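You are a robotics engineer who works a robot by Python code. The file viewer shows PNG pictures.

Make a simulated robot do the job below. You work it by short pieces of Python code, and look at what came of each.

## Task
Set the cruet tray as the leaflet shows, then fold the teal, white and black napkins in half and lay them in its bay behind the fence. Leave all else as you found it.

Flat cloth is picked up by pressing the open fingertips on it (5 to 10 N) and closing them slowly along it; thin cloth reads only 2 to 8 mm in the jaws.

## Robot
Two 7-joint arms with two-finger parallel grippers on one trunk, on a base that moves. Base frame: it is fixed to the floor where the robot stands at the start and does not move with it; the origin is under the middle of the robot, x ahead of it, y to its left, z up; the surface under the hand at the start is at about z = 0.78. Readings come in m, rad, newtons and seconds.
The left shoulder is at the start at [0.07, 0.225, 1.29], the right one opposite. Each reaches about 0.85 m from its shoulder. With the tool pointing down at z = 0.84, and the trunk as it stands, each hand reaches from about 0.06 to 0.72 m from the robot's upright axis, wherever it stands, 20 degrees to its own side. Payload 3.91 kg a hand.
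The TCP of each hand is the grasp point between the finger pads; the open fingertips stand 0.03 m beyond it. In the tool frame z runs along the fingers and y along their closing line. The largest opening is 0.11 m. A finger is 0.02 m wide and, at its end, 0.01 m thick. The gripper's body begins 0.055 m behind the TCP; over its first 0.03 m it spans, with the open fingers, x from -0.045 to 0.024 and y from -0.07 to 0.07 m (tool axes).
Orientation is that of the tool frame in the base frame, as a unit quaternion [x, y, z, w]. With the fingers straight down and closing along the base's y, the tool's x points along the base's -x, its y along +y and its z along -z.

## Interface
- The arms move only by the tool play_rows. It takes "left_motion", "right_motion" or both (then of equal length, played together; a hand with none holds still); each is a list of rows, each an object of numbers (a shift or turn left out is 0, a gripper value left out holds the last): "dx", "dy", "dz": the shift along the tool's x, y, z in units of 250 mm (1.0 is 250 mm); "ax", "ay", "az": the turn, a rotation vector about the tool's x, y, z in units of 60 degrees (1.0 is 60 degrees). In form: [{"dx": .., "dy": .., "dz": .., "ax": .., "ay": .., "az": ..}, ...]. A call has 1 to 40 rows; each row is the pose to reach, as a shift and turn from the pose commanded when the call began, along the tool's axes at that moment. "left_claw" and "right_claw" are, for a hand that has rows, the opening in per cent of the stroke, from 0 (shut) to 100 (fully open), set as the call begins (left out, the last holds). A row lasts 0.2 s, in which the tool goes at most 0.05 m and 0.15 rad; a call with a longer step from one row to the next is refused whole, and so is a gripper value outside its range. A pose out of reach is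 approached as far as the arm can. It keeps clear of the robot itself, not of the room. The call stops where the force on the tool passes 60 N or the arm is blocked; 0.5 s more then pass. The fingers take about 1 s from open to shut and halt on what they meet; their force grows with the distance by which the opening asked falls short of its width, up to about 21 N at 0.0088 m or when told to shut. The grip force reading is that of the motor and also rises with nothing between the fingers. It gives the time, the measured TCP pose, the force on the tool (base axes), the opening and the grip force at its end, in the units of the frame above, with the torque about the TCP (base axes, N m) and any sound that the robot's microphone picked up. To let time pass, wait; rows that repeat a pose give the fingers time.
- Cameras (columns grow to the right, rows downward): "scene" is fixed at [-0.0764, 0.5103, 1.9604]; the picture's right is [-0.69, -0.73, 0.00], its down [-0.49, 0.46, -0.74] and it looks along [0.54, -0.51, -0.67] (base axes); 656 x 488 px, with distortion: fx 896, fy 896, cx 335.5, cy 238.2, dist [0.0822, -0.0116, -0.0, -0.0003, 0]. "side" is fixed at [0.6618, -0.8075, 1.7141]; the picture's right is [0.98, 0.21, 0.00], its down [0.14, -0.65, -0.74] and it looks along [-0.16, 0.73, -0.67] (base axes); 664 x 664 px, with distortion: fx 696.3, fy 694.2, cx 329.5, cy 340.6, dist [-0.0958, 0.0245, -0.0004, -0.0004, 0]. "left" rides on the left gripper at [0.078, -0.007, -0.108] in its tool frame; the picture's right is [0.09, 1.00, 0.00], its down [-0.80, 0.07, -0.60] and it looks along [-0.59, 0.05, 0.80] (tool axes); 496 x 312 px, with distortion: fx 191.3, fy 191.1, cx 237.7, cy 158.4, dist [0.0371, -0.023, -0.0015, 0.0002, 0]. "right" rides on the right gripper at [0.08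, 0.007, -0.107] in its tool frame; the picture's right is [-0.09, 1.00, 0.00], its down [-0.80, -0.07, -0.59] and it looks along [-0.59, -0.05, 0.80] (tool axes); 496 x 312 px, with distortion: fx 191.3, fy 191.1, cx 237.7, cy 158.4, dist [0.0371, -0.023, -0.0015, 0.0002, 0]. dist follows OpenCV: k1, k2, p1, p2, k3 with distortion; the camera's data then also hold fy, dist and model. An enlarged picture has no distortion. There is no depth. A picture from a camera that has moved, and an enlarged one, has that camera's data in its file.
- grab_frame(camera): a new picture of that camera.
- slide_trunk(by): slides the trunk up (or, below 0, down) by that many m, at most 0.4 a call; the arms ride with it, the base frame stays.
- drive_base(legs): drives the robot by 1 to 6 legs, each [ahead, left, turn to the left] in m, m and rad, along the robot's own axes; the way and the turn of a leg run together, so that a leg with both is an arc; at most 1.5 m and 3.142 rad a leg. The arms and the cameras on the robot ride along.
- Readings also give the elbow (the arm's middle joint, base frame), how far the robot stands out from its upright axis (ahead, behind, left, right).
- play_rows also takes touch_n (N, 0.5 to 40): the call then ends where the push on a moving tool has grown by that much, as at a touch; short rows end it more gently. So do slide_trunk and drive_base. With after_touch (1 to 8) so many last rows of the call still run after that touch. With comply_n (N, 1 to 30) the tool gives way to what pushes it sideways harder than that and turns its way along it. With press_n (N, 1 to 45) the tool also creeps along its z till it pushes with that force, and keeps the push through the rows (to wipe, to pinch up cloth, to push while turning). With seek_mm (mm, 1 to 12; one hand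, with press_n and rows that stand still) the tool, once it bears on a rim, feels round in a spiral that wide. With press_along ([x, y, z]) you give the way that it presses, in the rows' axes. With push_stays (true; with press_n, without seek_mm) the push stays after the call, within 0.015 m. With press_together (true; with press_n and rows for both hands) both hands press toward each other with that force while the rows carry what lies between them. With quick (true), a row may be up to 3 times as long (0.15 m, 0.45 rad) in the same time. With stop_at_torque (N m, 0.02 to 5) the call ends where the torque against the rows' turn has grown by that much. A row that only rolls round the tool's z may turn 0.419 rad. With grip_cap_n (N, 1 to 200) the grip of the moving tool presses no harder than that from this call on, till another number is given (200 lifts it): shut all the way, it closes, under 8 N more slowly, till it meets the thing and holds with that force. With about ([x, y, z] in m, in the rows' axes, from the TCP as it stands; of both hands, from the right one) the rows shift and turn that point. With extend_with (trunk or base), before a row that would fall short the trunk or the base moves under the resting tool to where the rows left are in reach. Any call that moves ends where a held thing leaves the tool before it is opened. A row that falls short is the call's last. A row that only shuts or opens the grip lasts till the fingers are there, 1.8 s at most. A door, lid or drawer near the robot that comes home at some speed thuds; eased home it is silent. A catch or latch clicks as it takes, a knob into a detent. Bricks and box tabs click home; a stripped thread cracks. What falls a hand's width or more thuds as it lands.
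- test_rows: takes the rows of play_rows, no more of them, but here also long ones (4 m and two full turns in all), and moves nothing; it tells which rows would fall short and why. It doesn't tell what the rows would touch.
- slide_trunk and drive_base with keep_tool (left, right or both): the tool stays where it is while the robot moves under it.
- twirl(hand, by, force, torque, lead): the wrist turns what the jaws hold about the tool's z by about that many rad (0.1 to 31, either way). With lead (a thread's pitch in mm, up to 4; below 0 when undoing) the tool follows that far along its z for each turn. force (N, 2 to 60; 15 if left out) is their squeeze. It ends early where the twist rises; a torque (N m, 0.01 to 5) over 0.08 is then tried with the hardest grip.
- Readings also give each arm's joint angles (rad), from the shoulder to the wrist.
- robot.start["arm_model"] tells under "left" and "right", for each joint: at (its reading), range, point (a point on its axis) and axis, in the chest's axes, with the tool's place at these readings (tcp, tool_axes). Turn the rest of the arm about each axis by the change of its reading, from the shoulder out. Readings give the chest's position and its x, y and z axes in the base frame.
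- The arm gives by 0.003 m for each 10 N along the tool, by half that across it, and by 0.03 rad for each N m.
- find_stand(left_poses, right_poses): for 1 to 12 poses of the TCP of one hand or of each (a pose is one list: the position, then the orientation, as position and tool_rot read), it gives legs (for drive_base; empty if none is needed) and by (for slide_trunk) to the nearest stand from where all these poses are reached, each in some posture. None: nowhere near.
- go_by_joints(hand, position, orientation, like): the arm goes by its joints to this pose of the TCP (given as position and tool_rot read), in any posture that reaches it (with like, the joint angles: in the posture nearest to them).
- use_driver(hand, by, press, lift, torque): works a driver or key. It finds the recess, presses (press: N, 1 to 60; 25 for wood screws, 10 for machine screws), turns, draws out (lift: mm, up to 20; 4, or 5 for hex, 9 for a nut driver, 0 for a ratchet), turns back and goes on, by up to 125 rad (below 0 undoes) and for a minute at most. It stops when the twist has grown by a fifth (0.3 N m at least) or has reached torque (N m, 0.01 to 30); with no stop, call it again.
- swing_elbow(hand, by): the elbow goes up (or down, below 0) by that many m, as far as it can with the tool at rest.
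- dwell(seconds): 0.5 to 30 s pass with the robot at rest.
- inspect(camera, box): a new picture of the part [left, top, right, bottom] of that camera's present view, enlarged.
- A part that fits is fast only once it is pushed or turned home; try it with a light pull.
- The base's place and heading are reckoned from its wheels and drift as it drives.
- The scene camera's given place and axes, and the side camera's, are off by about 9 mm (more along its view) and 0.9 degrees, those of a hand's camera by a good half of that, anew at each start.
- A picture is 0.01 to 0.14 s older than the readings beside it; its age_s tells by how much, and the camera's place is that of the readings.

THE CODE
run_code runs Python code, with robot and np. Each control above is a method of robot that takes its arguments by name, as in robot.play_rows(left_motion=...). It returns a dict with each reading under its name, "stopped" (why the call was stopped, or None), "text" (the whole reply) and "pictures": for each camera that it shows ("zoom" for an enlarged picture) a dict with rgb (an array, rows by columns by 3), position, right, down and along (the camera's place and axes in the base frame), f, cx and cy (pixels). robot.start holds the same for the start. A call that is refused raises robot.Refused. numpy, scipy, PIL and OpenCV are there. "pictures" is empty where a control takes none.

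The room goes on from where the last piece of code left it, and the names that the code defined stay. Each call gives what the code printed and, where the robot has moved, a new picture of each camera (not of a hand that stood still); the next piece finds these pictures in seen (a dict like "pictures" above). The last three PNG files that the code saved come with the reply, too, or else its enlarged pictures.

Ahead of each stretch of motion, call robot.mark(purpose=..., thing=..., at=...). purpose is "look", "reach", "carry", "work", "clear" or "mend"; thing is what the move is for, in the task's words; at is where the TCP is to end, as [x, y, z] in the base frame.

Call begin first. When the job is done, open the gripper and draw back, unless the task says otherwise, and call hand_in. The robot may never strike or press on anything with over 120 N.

Request:
begin()

```text
The code runs in /workdir/runs/start0.
time: 0.0
left_position: [0.4432, -0.015, 0.9261]
left_tool_rot: [0.0, 1.0, 0.0, -0.001]
left_wrist_force: [0.0, 0.0, 0.0]
left_ft_torque: [0.0, 0.0, 0.0]
left_opening: 0.1099
left_grip_force: 0.1
left_joint angles: [0.237, -0.12, -0.59, 1.681, 0.096, -1.941, 0.511]
left_elbow: [0.156, 0.178, 1.005]
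right_position: [0.3708, -0.4901, 1.0241]
right_tool_rot: [0.0, 1.0, -0.001, -0.001]
right_wrist_force: [0.0, 0.0, 0.0]
right_ft_torque: [0.0, 0.0, 0.0]
right_opening: 0.1099
right_grip_force: 0.0
right_joint angles: [-0.101, 1.983, -0.241, 1.878, -1.117, 0.283, 1.916]
right_elbow: [0.101, -0.502, 1.403]
trunk travel left (down, up): [-0.785, 0.155]
robot x, y, heading: [-0.0004, -0.0009, -0.001]
stands out: [0.49, 0.26, 0.28, 0.58]
chest position: [0.0039, -0.003, 1.2895]
chest axes: [[1.0, 0.0, -0.003], [0.0, 1.0, 0.0023], [0.003, -0.0023, 1.0]]
at 0 s; pictures: scene, right, left, side
```

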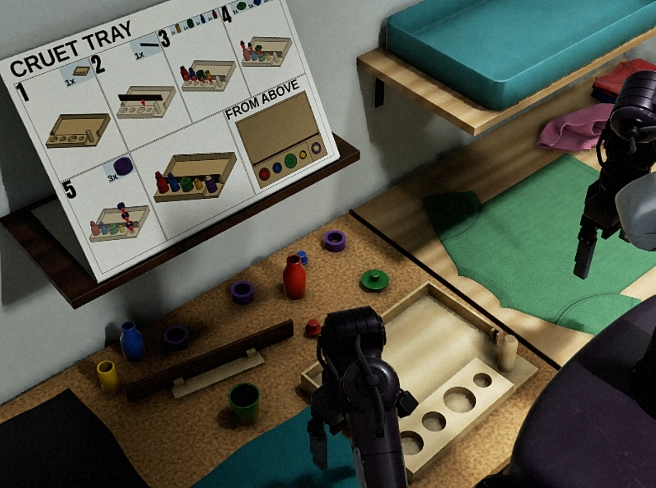

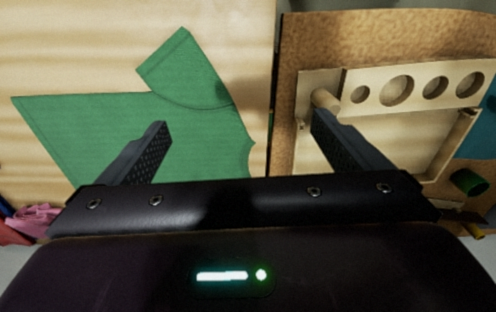

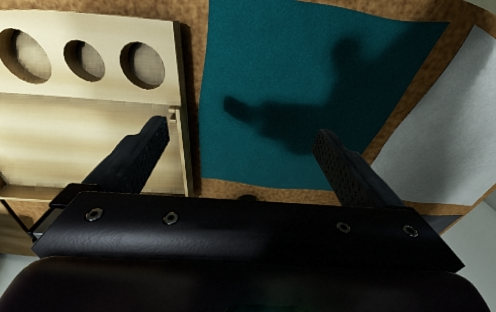

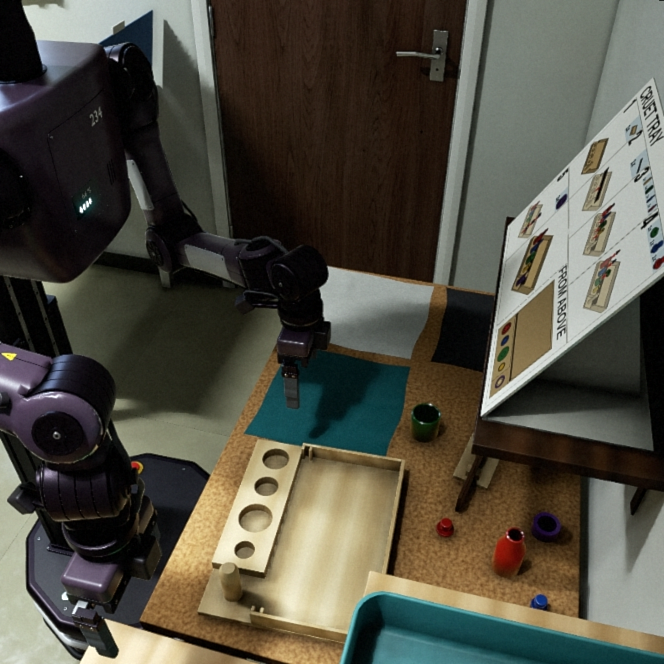

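```python
from PIL import Image
import cv2, os
print(robot.start.keys())
def save(p,name,scale=1):
    im=Image.fromarray(np.asarray(p['rgb']).astype(np.uint8))
    if scale!=1: im=im.resize((int(im.width*scale),int(im.height*scale)),Image.LANCZOS)
    im.save(name)
z=robot.inspect(camera='scene',box=[0,30,170,170]); print(z['text']); 
p=z['pictures']['zoom']; print({k:(v if k!='rgb' else v.shape) for k,v in p.items()})
save(p,'a.png')
z=robot.inspect(camera='scene',box=[150,0,320,130]); save(z['pictures']['zoom'],'b.png')
z=robot.inspect(camera='scene',box=[40,140,250,290]); save(z['pictures']['zoom'],'c.png')
```

```text
dict_keys(['stopped', 'text', 'time', 'left_position', 'left_tool_rot', 'left_wrist_force', 'left_ft_torque', 'left_opening', 'left_grip_force', 'left_joint angles', 'left_elbow', 'right_position', 'right_tool_rot', 'right_wrist_force', 'right_ft_torque', 'right_opening', 'right_grip_force', 'right_joint angles', 'right_elbow', 'trunk travel left (down, up)', 'robot x, y, heading', 'stands out', 'chest position', 'chest axes', 'pictures', 'arm_model'])
3.51 times; it has an f, cx and cy of its own
{'position': array([-0.0764,  0.5103,  1.9604]), 'right': array([-0.6862, -0.7274,  0.    ]), 'down': array([-0.4872,  0.4597, -0.7425]), 'along': array([ 0.5401, -0.5095, -0.6699]), 'f': 3144.0, 'cx': 1175.7, 'cy': 725.3, 'age_s': 0.112, 'rgb': (489, 656, 3)}
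at 0 s; pictures: a.png, b.png, c.png
```

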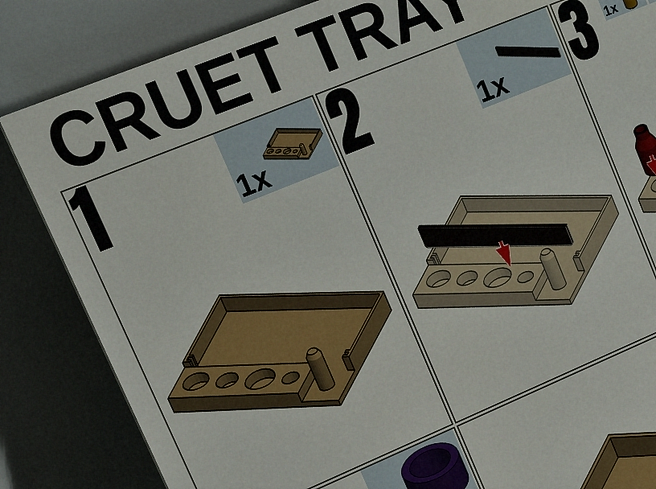

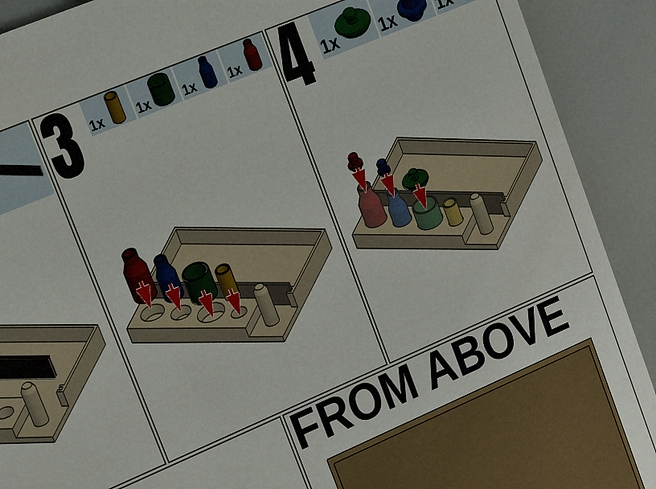

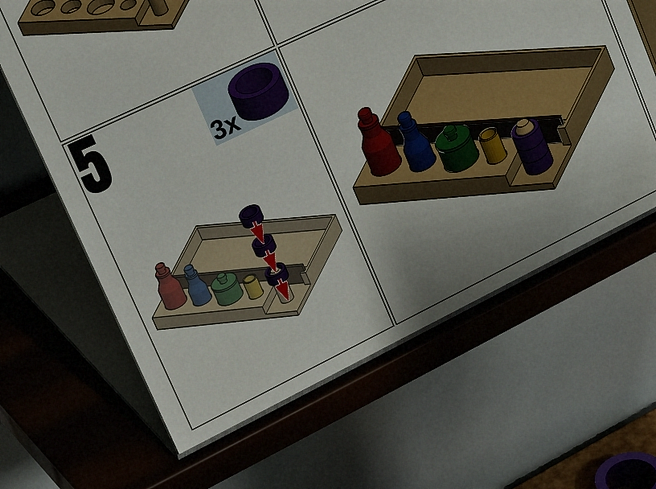

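```python
def zoom(cam,box,name=None,gamma=1.0,scale=1):
    z=robot.inspect(camera=cam,box=[int(b) for b in box]); p=z['pictures']['zoom']
    if name:
        a=(255*(np.asarray(p['rgb'])/255.)**gamma).astype(np.uint8)
        save({'rgb':a},name,scale)
    return p
zoom('scene',[215,75,335,195],'a.png',0.7)
zoom('scene',[80,290,310,440],'b.png',0.6,1.5)
zoom('scene',[210,210,410,350],'c.png',0.6,1.5)
```

```text
at 0 s; pictures: a.png, b.png, c.png
```

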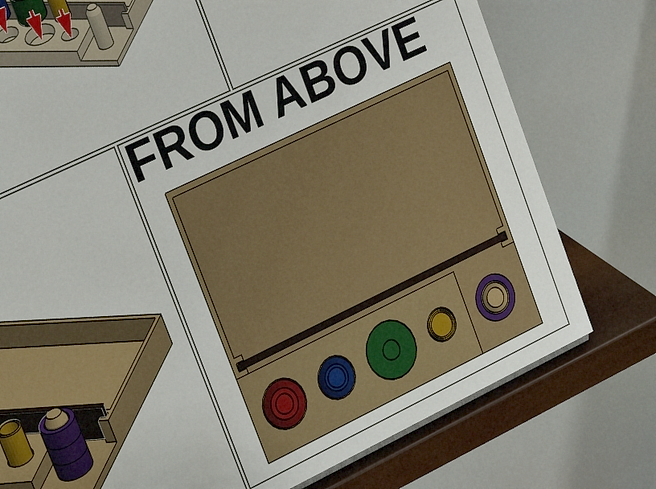

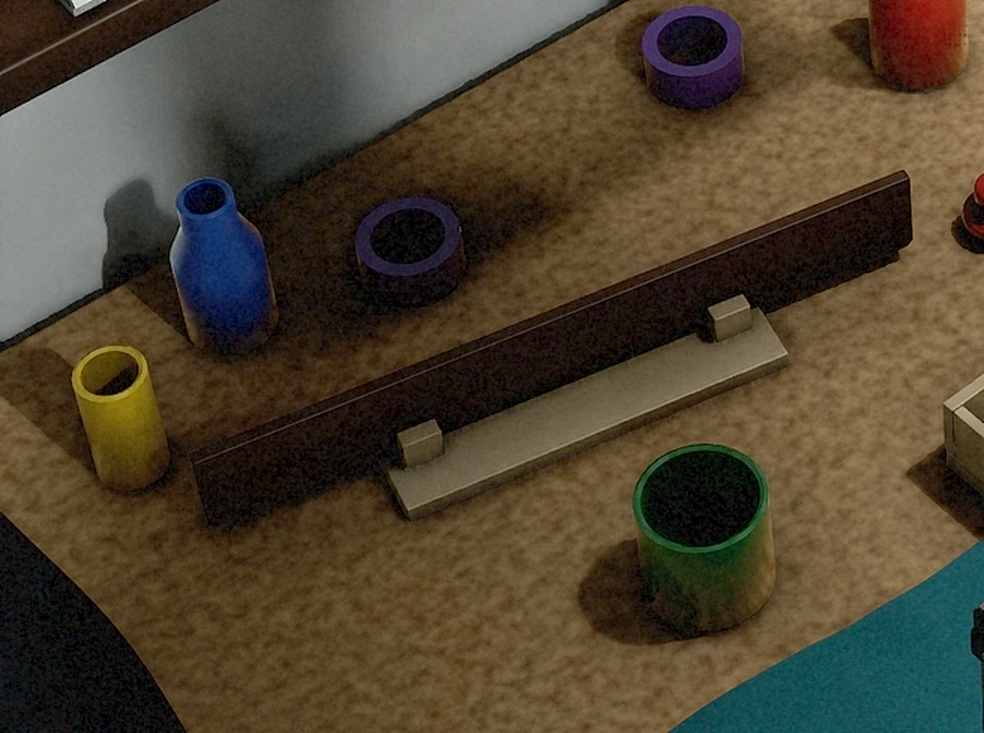

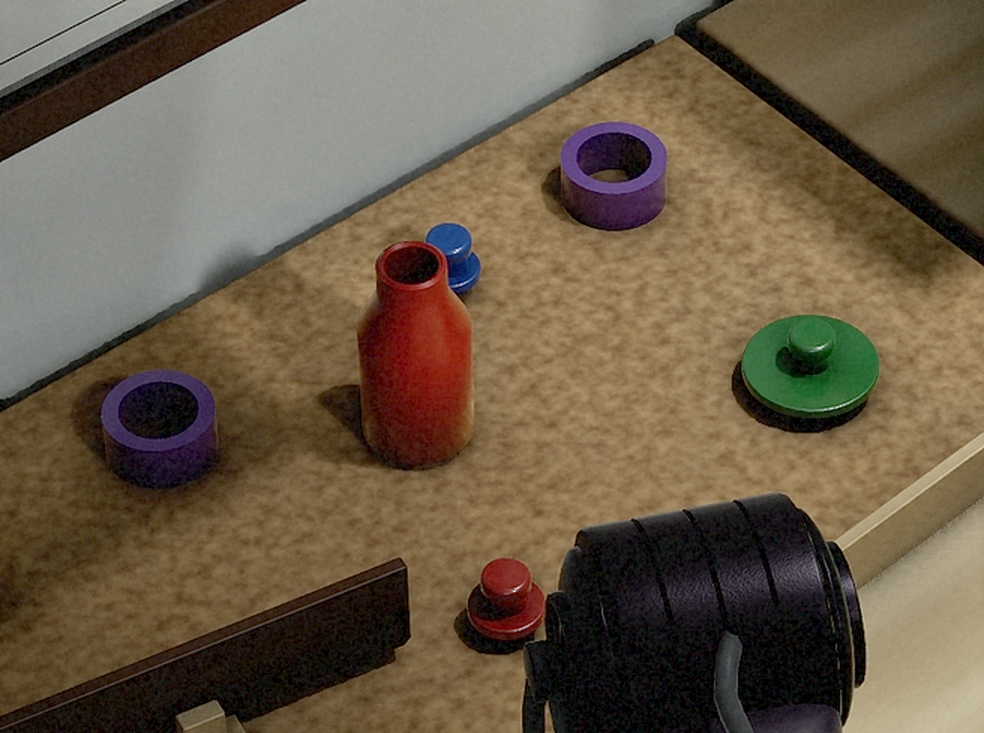

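```python
zoom('side',[180,420,420,660],'a.png',0.7,1.5)
zoom('side',[390,390,610,630],'b.png',0.6,1.5)
zoom('side',[230,240,520,480],'c.png',0.6,1.5)
print(robot.start['arm_model'])
```

```text
{'left': {'at': [0.23667, -0.1199, -0.59027, 1.6804, 0.09512, -1.94168, 0.51086], 'range': [[-1.15192, 2.96706], [-0.40143, 2.56563], [-2.56563, 2.56563], [0.03491, 2.51327], [-1.46608, 1.46608], [-2.00713, 2.00713], [-3.00197, 3.00197]], 'point': [[0.0661, 0.158, 0.0], [0.0661, 0.228, -0.0001], [0.0873, 0.217, -0.0869], [0.1526, 0.1804, -0.2841], [0.3759, 0.0242, -0.1981], [0.4367, -0.0099, -0.1705], [0.437, -0.0101, -0.2255]], 'axis': [[0.0, -1.0, 0.0023], [0.9714, 0.0005, 0.2373], [-0.2356, 0.1218, 0.9642], [-0.5643, -0.8249, -0.0337], [-0.3208, 0.1815, 0.9296], [-0.4895, -0.872, 0.0013], [-0.0051, 0.0044, 1.0]], 'slides': [False, False, False, False, False, False, False], 'tcp': [0.4376, -0.0107, -0.3605], 'tool_axes': [[-1.0, 0.0006, -0.0051], [0.0006, 1.0, -0.0044], [0.0051, -0.0044, -1.0]]}, 'right': {'at': [-0.10088, 1.982, -0.24068, 1.87815, -1.11753, 0.28327, 1.91602], 'range': [[-1.15192, 2.96706], [-0.40143, 2.56563], [-2.56563, 2.56563], [0.03491, 2.51327], [-1.46608, 1.46608], [-2.00713, 2.00713], [-3.00197, 3.00197]], 'point': [[0.0661, -0.152, 0.0007], [0.0661, -0.222, 0.0009], [0.0696, -0.3044, 0.0369], [0.0967, -0.4986, 0.1146], [0.3566, -0.4638, 0.0011], [0.3639, -0.484, -0.0707], [0.3641, -0.4844, -0.1257]], 'axis': [[0.0, -1.0, 0.0023], [-0.9952, 0.0002, 0.0977], [0.039, -0.9157, 0.3999], [0.3242, 0.3902, 0.8618], [0.3232, -0.9019, 0.2867], [0.9413, 0.3377, 0.0012], [0.0037, -0.0067, -1.0]], 'slides': [False, False, False, False, False, False, False], 'tcp': [0.3646, -0.4853, -0.2607], 'tool_axes': [[-1.0, 0.0008, -0.0037], [0.0008, 1.0, -0.0067], [0.0037, -0.0067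, -1.0]]}}
at 0 s; pictures: a.png, b.png, c.png
```

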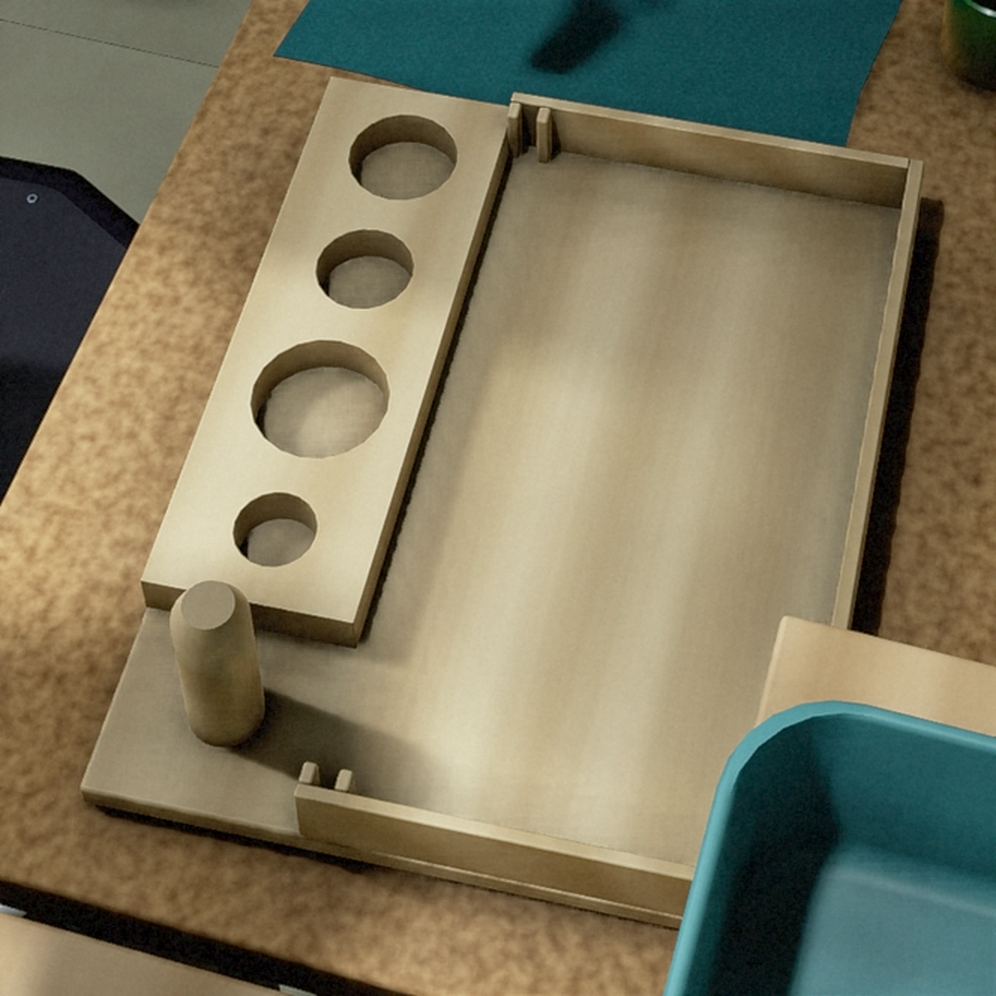

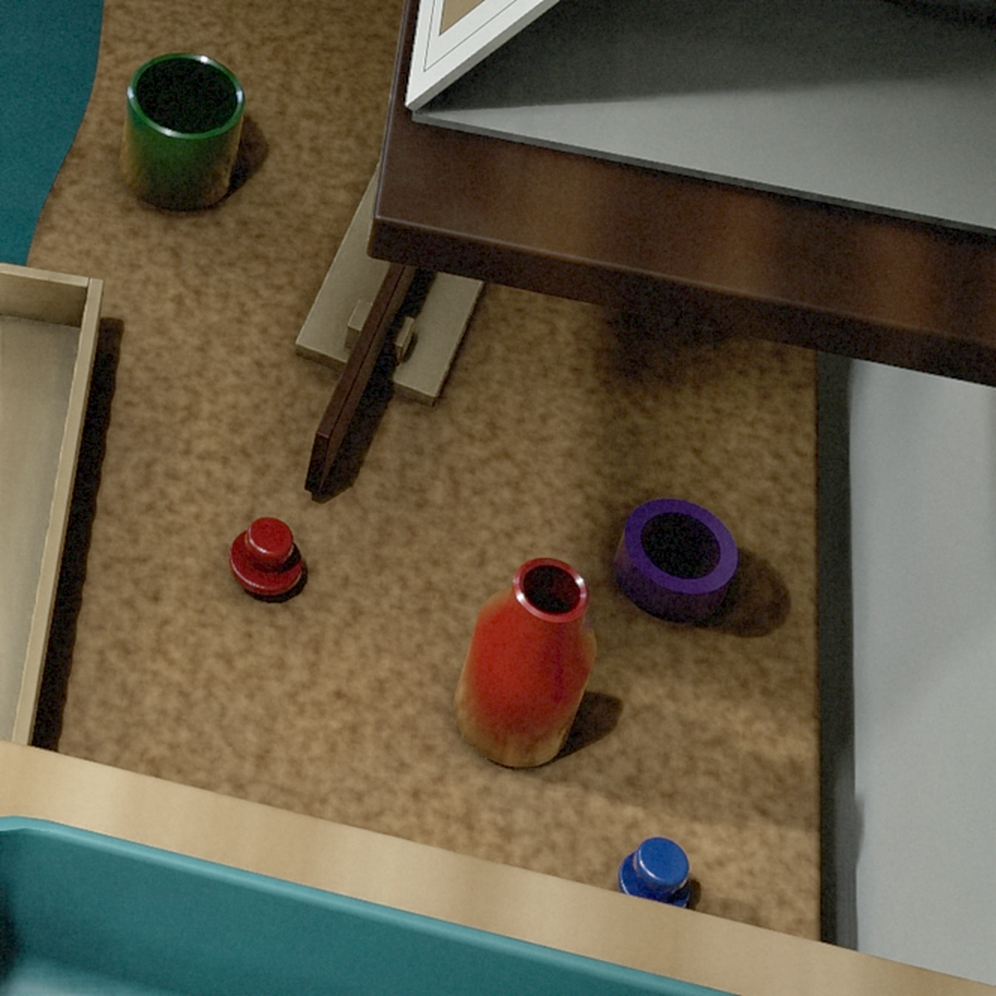

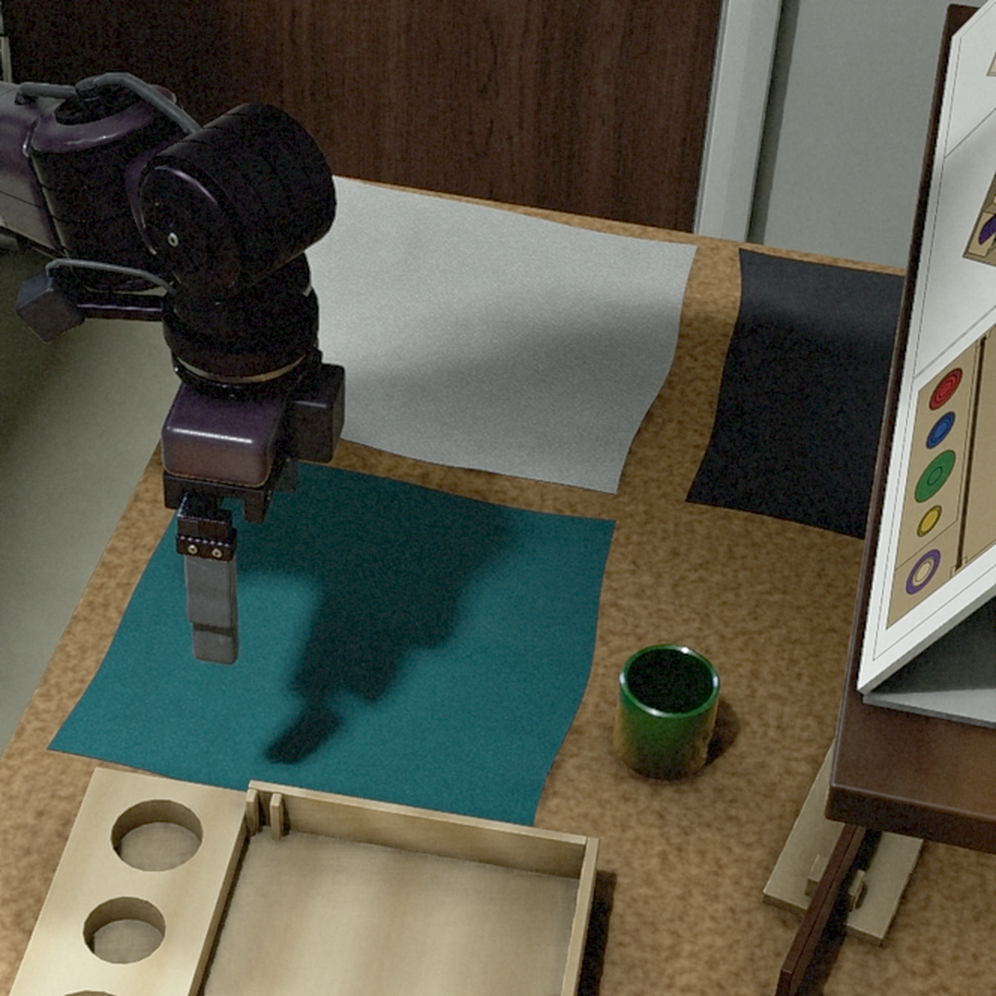

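```python
from scipy.spatial.transform import Rotation as Rot
from scipy.optimize import least_squares
for c,p in robot.start['pictures'].items():
    print(c,{k:(v if k!='rgb' else v.shape) for k,v in p.items()})
START=robot.start['pictures']
Z={}
Z['r0']=zoom('right',[280,40,496,200],'a.png',0.8,2)
Z['l0']=zoom('left',[0,0,250,210],'b.png',0.8,2)
Z['l1']=zoom('left',[190,0,496,230],'c.png',0.7,2)
for k in Z: print(k,{kk:(v if kk!='rgb' else v.shape) for kk,v in Z[k].items()})
```

```text
scene {'position': array([-0.0764,  0.5103,  1.9604]), 'right': array([-0.6862, -0.7274,  0.    ]), 'down': array([-0.4872,  0.4597, -0.7425]), 'along': array([ 0.5401, -0.5095, -0.6699]), 'f': 896.0, 'cx': 335.5, 'cy': 238.2, 'fy': 896.0, 'dist': array([ 0.0822, -0.0116, -0.    , -0.0003,  0.    ]), 'model': 'radial', 'age_s': 0.112, 'rgb': (488, 656, 3)}
right {'position': array([ 0.2919, -0.4822,  1.1303]), 'right': array([ 0.0886,  0.996 , -0.0025]), 'down': array([ 0.8029, -0.07  ,  0.592 ]), 'along': array([ 0.5895, -0.0544, -0.806 ]), 'f': 191.3, 'cx': 237.7, 'cy': 158.4, 'fy': 191.1, 'dist': array([ 0.0371, -0.023 , -0.0015,  0.0002,  0.    ]), 'model': 'radial', 'age_s': 0.044, 'rgb': (312, 496, 3)}
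left {'position': array([ 0.3653, -0.0221,  1.0355]), 'right': array([-8.740e-02,  9.962e-01,  3.000e-04]), 'down': array([0.8022, 0.0702, 0.5929]), 'along': array([ 0.5906,  0.052 , -0.8052]), 'f': 191.3, 'cx': 237.7, 'cy': 158.4, 'fy': 191.1, 'dist': array([ 0.0371, -0.023 , -0.0015,  0.0002,  0.    ]), 'model': 'radial', 'age_s': 0.048, 'rgb': (312, 496, 3)}
side {'position': array([ 0.6618, -0.8075,  1.7141]), 'right': array([0.9772, 0.2122, 0.    ]), 'down': array([ 0.1418, -0.6532, -0.7438]), 'along': array([-0.1578,  0.7268, -0.6684]), 'f': 696.3, 'cx': 329.5, 'cy': 340.6, 'fy': 694.2, 'dist': array([-0.0958,  0.0245, -0.0004, -0.0004,  0.    ]), 'model': 'radial', 'age_s': 0.086, 'rgb': (664, 664, 3)}
r0 {'position': array([ 0.2919, -0.4822,  1.1303]), 'right': array([ 0.0886,  0.996 , -0.0025]), 'down': array([ 0.8029, -0.07  ,  0.592 ]), 'along': array([ 0.5895, -0.0544, -0.806 ]), 'f': 360.1, 'cx': -44.5, 'cy': 231.0, 'age_s': 0.044, 'rgb': (312, 496, 3)}
l0 {'position': array([ 0.3653, -0.0221,  1.0355]), 'right': array([-8.740e-02,  9.962e-01,  3.000e-04]), 'down': array([0.8022, 0.0702, 0.5929]), 'along': array([ 0.5906,  0.052 , -0.8052]), 'f': 274.2, 'cx': 417.4, 'cy': 236.6, 'age_s': 0.048, 'rgb': (312, 496, 3)}
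l1 {'position': array([ 0.3653, -0.0221,  1.0355]), 'right': array([-8.740e-02,  9.962e-01,  3.000e-04]), 'down': array([0.8022, 0.0702, 0.5929]), 'along': array([ 0.5906,  0.052 , -0.8052]), 'f': 238.4, 'cx': 102.9, 'cy': 219.4, 'age_s': 0.048, 'rgb': (312, 496, 3)}
at 0 s; pictures: a.png, b.png, c.png
```

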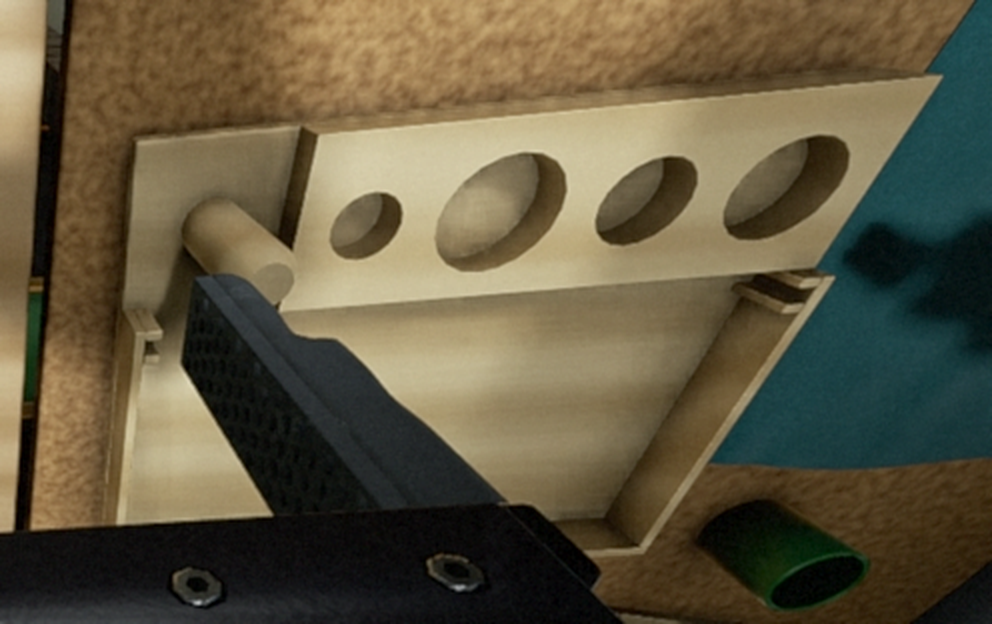

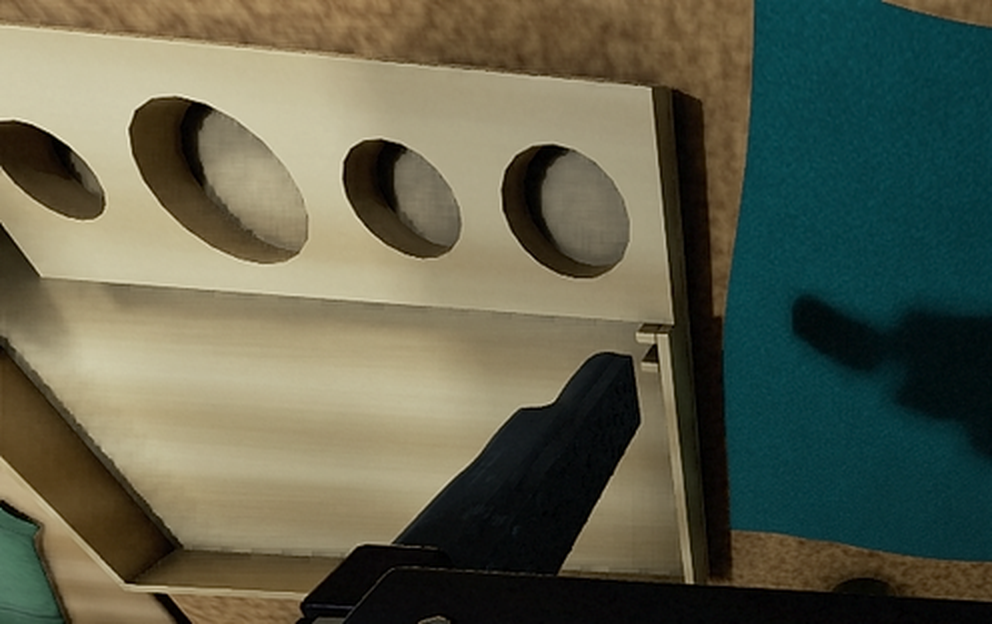

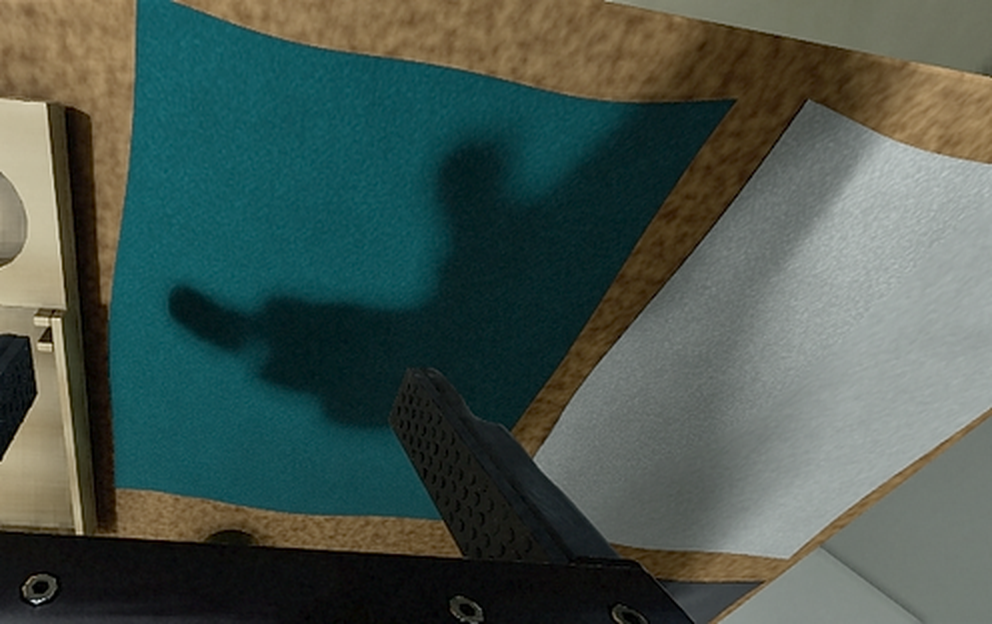

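```python
def camR(p): return np.array([p['right'],p['down'],p['along']],float)
def ray(p,uv):
    uv=np.atleast_2d(np.array(uv,float))
    if 'dist' in p:
        K=np.array([[p['f'],0,p['cx']],[0,p.get('fy',p['f']),p['cy']],[0,0,1]])
        n=cv2.undistortPoints(uv.reshape(-1,1,2),K,np.array(p['dist'],float)).reshape(-1,2)
    else:
        n=(uv-[p['cx'],p['cy']])/p['f']
    d=np.c_[n,np.ones(len(n))]@camR(p)
    return d/np.linalg.norm(d,axis=1,keepdims=True)
def onz(p,uv,z):
    d=ray(p,uv); t=(z-p['position'][2])/d[:,2]
    r=p['position']+d*t[:,None]
    return r[0] if np.ndim(uv)==1 else r
def proj(p,X):
    X=np.atleast_2d(X); c=(X-p['position'])@camR(p).T
    n=c[:,:2]/c[:,2:3]
    if 'dist' in p:
        k1,k2,p1,p2,k3=p['dist']; r2=(n**2).sum(1); x,y=n.T
        f=1+k1*r2+k2*r2**2+k3*r2**3
        xd=x*f+2*p1*x*y+p2*(r2+2*x*x); yd=y*f+p1*(r2+2*y*y)+2*p2*x*y
        return np.c_[xd*p['f']+p['cx'],yd*p.get('fy',p['f'])+p['cy']]
    return n*p['f']+[p['cx'],p['cy']]
def tri(obs):
    A=np.zeros((3,3));b=np.zeros(3)
    for p,uv in obs:
        d=ray(p,uv)[0]; M=np.eye(3)-np.outer(d,d); A+=M; b+=M@p['position']
    X=np.linalg.solve(A,b)
    return X,[round(float(np.linalg.norm(np.cross(ray(p,uv)[0],X-p['position']))),4) for p,uv in obs]
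np.set_printoptions(precision=4,suppress=True,linewidth=160)
def show(p,name,gamma=0.7,scale=1.5,pts=None,lines=None,crop=None):
    a=(255*(np.asarray(p['rgb'])/255.)**gamma).astype(np.uint8)
    off=np.zeros(2)
    if crop is not None:
        a=a[crop[1]:crop[3],crop[0]:crop[2]]; off=np.array(crop[:2],float)
    a=np.ascontiguousarray(cv2.resize(a,None,fx=scale,fy=scale,interpolation=cv2.INTER_CUBIC))
    def T(uv): return (np.array(uv,float)-off+0.5)*scale-0.5
    if pts is not None:
        for u in T(pts): cv2.drawMarker(a,(int(round(u[0])),int(round(u[1]))),(255,0,255),cv2.MARKER_CROSS,9,1)
    if lines is not None:
        for L in lines: cv2.polylines(a,[np.round(T(L)*16).astype(np.int32)],False,(0,255,255),1,cv2.LINE_AA,4)
    Image.fromarray(a).save(name)
Z['s_tray']=zoom('scene',[370,270,550,480]); show(Z['s_tray'],'a.png',0.7,2)
Z['s_tray2']=zoom('scene',[280,300,420,420]); show(Z['s_tray2'],'b.png',0.7,1.5)
Z['d_tray']=zoom('side',[180,420,420,660]); show(Z['d_tray'],'c.png',0.7,1.5)
```

```text
at 0 s; pictures: a.png, b.png, c.png
```

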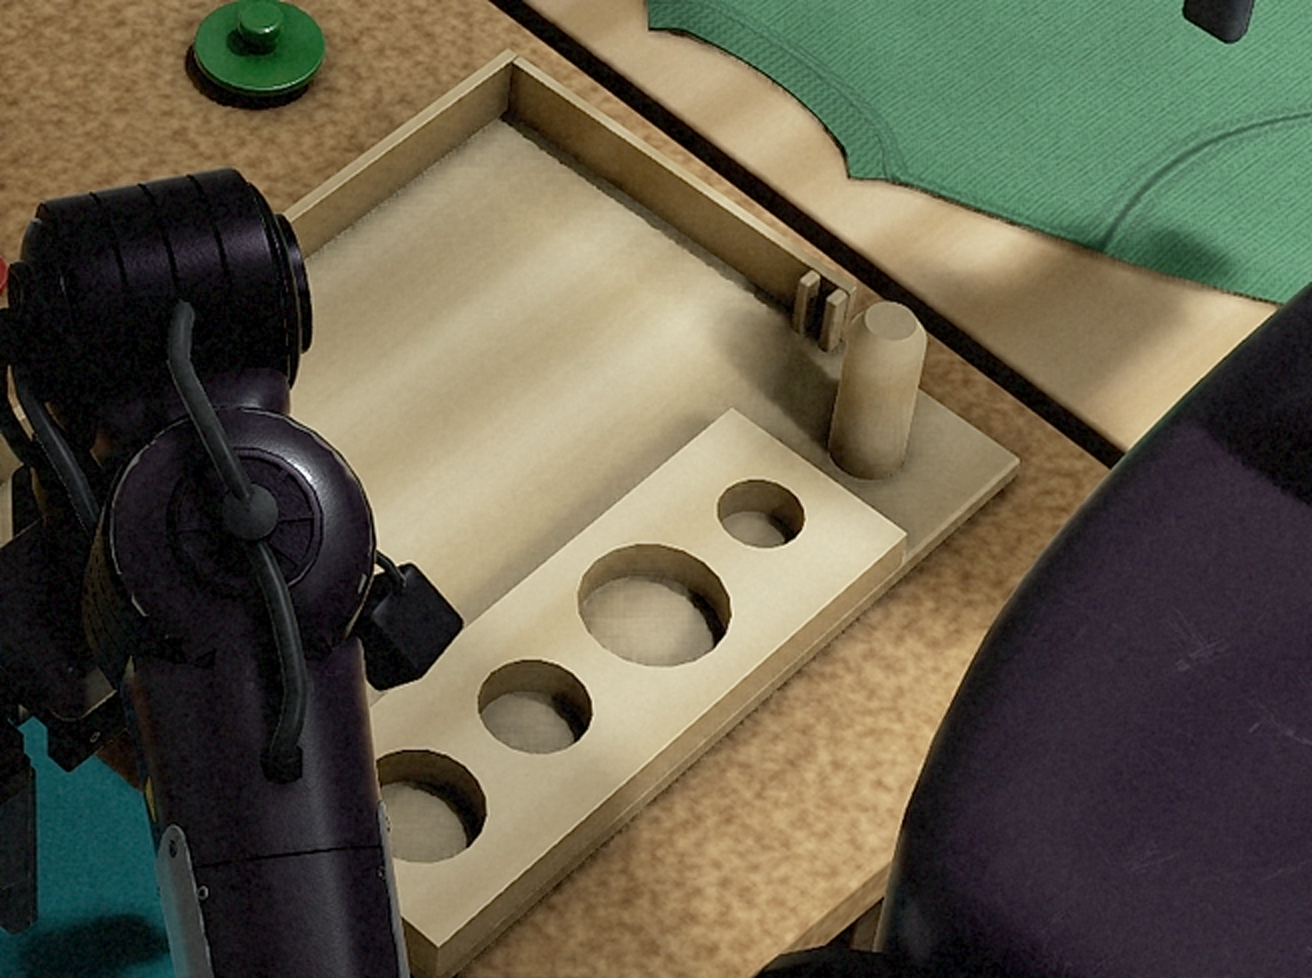

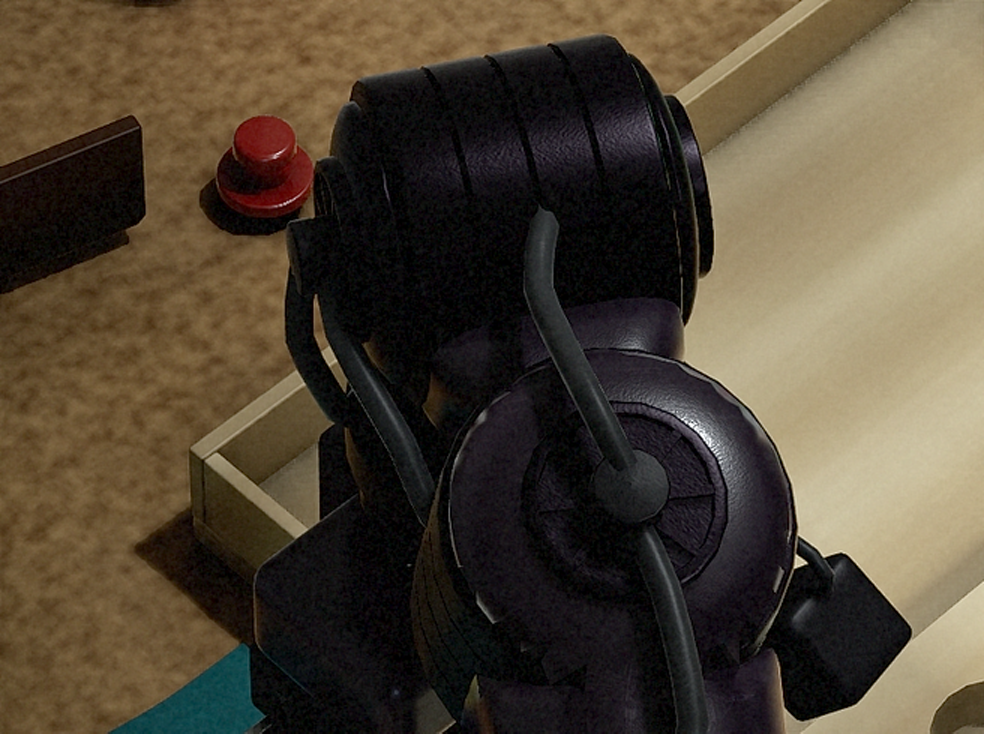

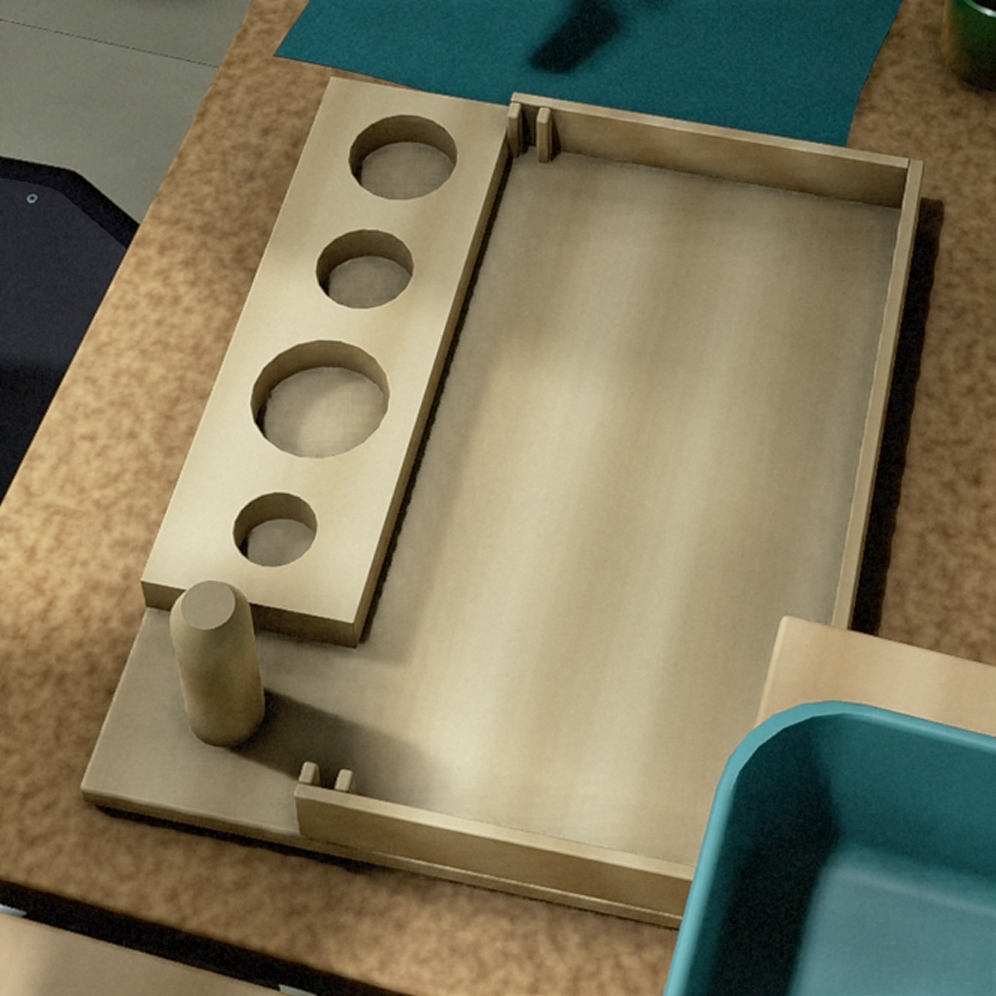

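```python
def U(uv,s): return (np.array(uv,float)+0.5)/s-0.5
OBS=[]  # (camname, pic, name, uv)
def add(cam,p,s,d):
    for k,v in d.items(): OBS.append((cam,p,k,U(v,s)))
add('scene',Z['s_tray'],2,dict(B_nr=(905,533),B_fr=(733,407),B_nl=(438,946),T_nr=(1019,460),W_fr=(509,49),post=(890,322),h1=(761,513),h2=(655,604),h3=(535,706)))
add('scene',Z['s_tray2'],1.5,dict(W_fl=(191,449),rstop=(264,138)))
add('side',Z['d_tray'],1.5,dict(B_nl=(331,77),B_nr=(141,581),B_fr=(355,623),T_nr=(81,790),W_fl=(923,161),post=(209,605),h4=(403,156),h3=(364.5,269),h2=(320,398),h1=(275,529),W_nl=(514,93),teal_nr=(273,56)))
add('right',Z['r0'],2,dict(B_nl=(943,75),B_nr=(317,133),T_nr=(134,139),post=(273,283),h1=(366,225),h2=(501,211),h3=(646,200),h4=(786,187),W_nl=(834,277),W_fl=(645,553)))
add('left',Z['l0'],2,dict(B_nl=(651,87),h4=(566,210),h3=(402,198),h2=(219,179),B_fr=(42,277)))
Z['s_b']=zoom('scene',[80,290,310,440]); Z['s_c']=zoom('scene',[210,210,410,350]); Z['d_b']=zoom('side',[390,390,610,630]); Z['d_c']=zoom('side',[230,240,520,480])
add('scene',Z['s_b'],1.5,dict(gcup=(701,498),ring2=(692,40),stand_nr=(789,354),fence_r=(905,174)))
add('scene',Z['s_c'],1.5,dict(rbot=(412,265),bstop=(449,238),ring2=(158,409),rstop=(506,576),fence_r=(402,562)))
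add('side',Z['d_b'],1.5,dict(gcup=(185,95),rbot=(551,589),bstop=(662,860),ring2=(680,546),rstop=(270,537),stand_nr=(295,345),fence_r=(324,436)))
add('side',Z['d_c'],1.5,dict(teal_fl=(616,520),white_fr=(616,494),white_fl=(697,246),black_nr=(687,501)))
add('left',Z['l1'],2,dict(white_fl=(789,558)))
add('right',Z['r0'],2,dict(gcup=(819,581)))
names=sorted(set(o[2] for o in OBS))
for n in names:
    ob=[(o[1],o[3]) for o in OBS if o[2]==n]
    if len(set(o[0] for o in OBS if o[2]==n))>1: print(n,*tri(ob),[o[0] for o in OBS if o[2]==n])
    else: print(n,'z=.78',onz(ob[0][0],ob[0][1],0.78))
```

```text
B_fr [ 0.465  -0.3303  0.8142] [0.0078, 0.0021, 0.0061] ['scene', 'side', 'left']
B_nl [ 0.3804 -0.087   0.8125] [0.0127, 0.0065, 0.0086, 0.0066] ['scene', 'side', 'right', 'left']
B_nr [ 0.3834 -0.327   0.8142] [0.0114, 0.005, 0.0119] ['scene', 'side', 'right']
T_nr [ 0.384  -0.3963  0.7949] [0.0114, 0.0048, 0.0122] ['scene', 'side', 'right']
W_fl [ 0.6306 -0.086   0.8219] [0.0097, 0.006, 0.0107] ['scene', 'side', 'right']
W_fr z=.78 [ 0.6714 -0.4327  0.78  ]
W_nl [ 0.4571 -0.0794  0.8114] [0.0057, 0.0057] ['side', 'right']
black_nr z=.78 [0.6474 0.1914 0.78  ]
bstop [ 0.8566 -0.2883  0.8104] [0.0055, 0.0055] ['scene', 'side']
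fence_r [ 0.7302 -0.1523  0.8312] [0.0036, 0.0036, 0.0072] ['scene', 'scene', 'side']
gcup [0.6519 0.0127 0.8322] [0.01, 0.0064, 0.0109] ['scene', 'side', 'right']
h1 [ 0.4235 -0.2968  0.8139] [0.011, 0.0051, 0.0117] ['scene', 'side', 'right']
h2 [ 0.4211 -0.2404  0.8139] [0.0127, 0.0059, 0.0106, 0.0049] ['scene', 'side', 'right', 'left']
h3 [ 0.4215 -0.1793  0.8128] [0.0124, 0.0056, 0.01, 0.0044] ['scene', 'side', 'right', 'left']
h4 [ 0.4173 -0.1194  0.8067] [0.006, 0.0063, 0.0014] ['side', 'right', 'left']
post [ 0.4242 -0.3571  0.8648] [0.0111, 0.0051, 0.0118] ['scene', 'side', 'right']
rbot [ 0.8077 -0.2285  0.8689] [0.0052, 0.0052] ['scene', 'side']
ring2 [ 0.8683 -0.1532  0.804 ] [0.0037, 0.0039, 0.0077] ['scene', 'scene', 'side']
rstop [ 0.7153 -0.187   0.8102] [0.0037, 0.0036, 0.0073] ['scene', 'scene', 'side']
stand_nr [ 0.7168 -0.0806  0.7899] [0.0056, 0.0056] ['scene', 'side']
teal_fl z=.78 [0.6097 0.1673 0.78  ]
teal_nr z=.78 [ 0.3457 -0.063   0.78  ]
white_fl [0.6239 0.4498 0.7812] [0.0127, 0.0127] ['side', 'left']
white_fr z=.78 [0.607  0.1886 0.78  ]
at 0 s; pictures: 018_zoom.png, 019_zoom.png, 020_zoom.png
```

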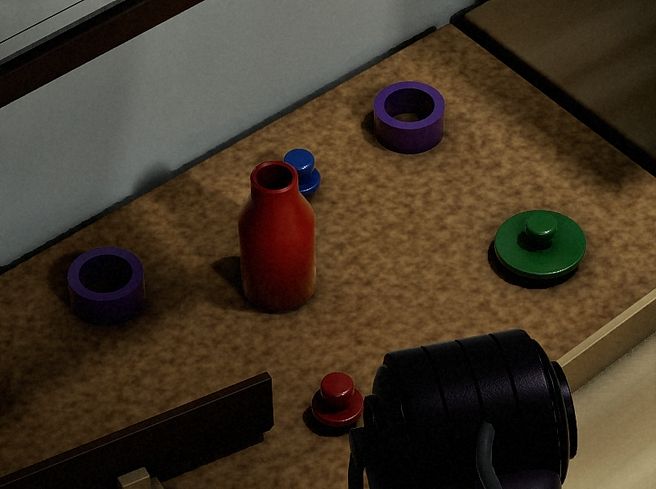

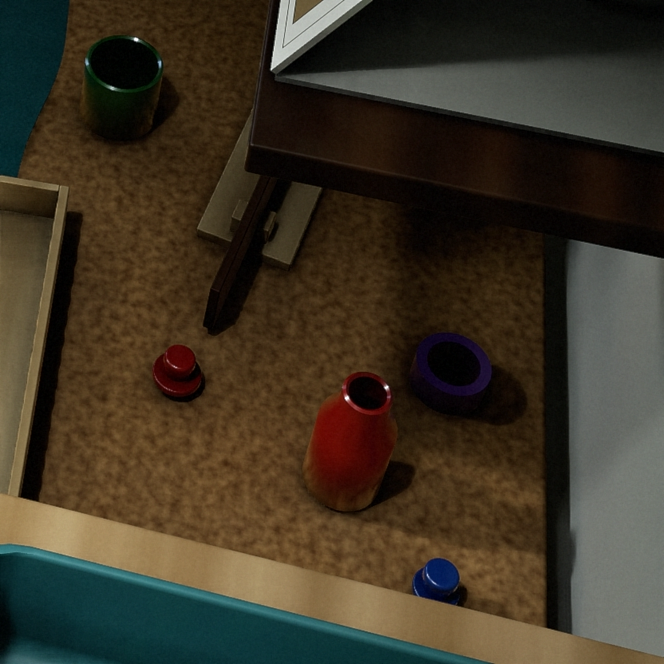

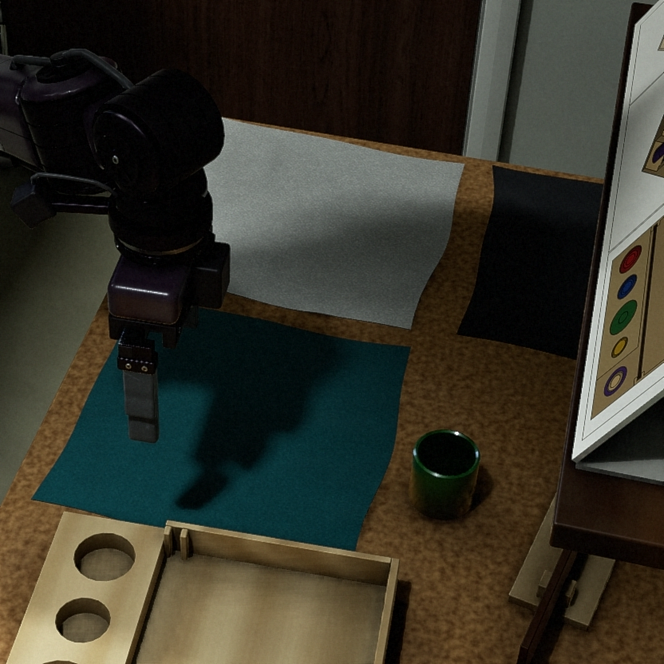

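```python
S=robot.start
def pose(r,h): return np.array(r[h+'_position'],float),Rot.from_quat(r[h+'_tool_rot'])
def tips(r,h):
    p,R=pose(r,h); o=r[h+'_opening']/2
    return np.array([p+R.apply([sx*0.01,sy*(o+t),0.03]) for sy in(-1,1) for t in(0,0.01) for sx in(-1,1)])
Z['s_rt']=zoom('scene',[550,200,650,290]); show(Z['s_rt'],'a.png',0.5,1.5,pts=proj(Z['s_rt'],tips(S,'right')))
Z['s_lt']=zoom('scene',[280,400,380,488]); show(Z['s_lt'],'b.png',0.5,1.5,pts=proj(Z['s_lt'],tips(S,'left')))
Z['d_lt']=zoom('side',[240,320,350,430]); show(Z['d_lt'],'c.png',0.5,1.5,pts=proj(Z['d_lt'],tips(S,'left')))
```

```text
at 0 s; pictures: a.png, b.png, c.png
```

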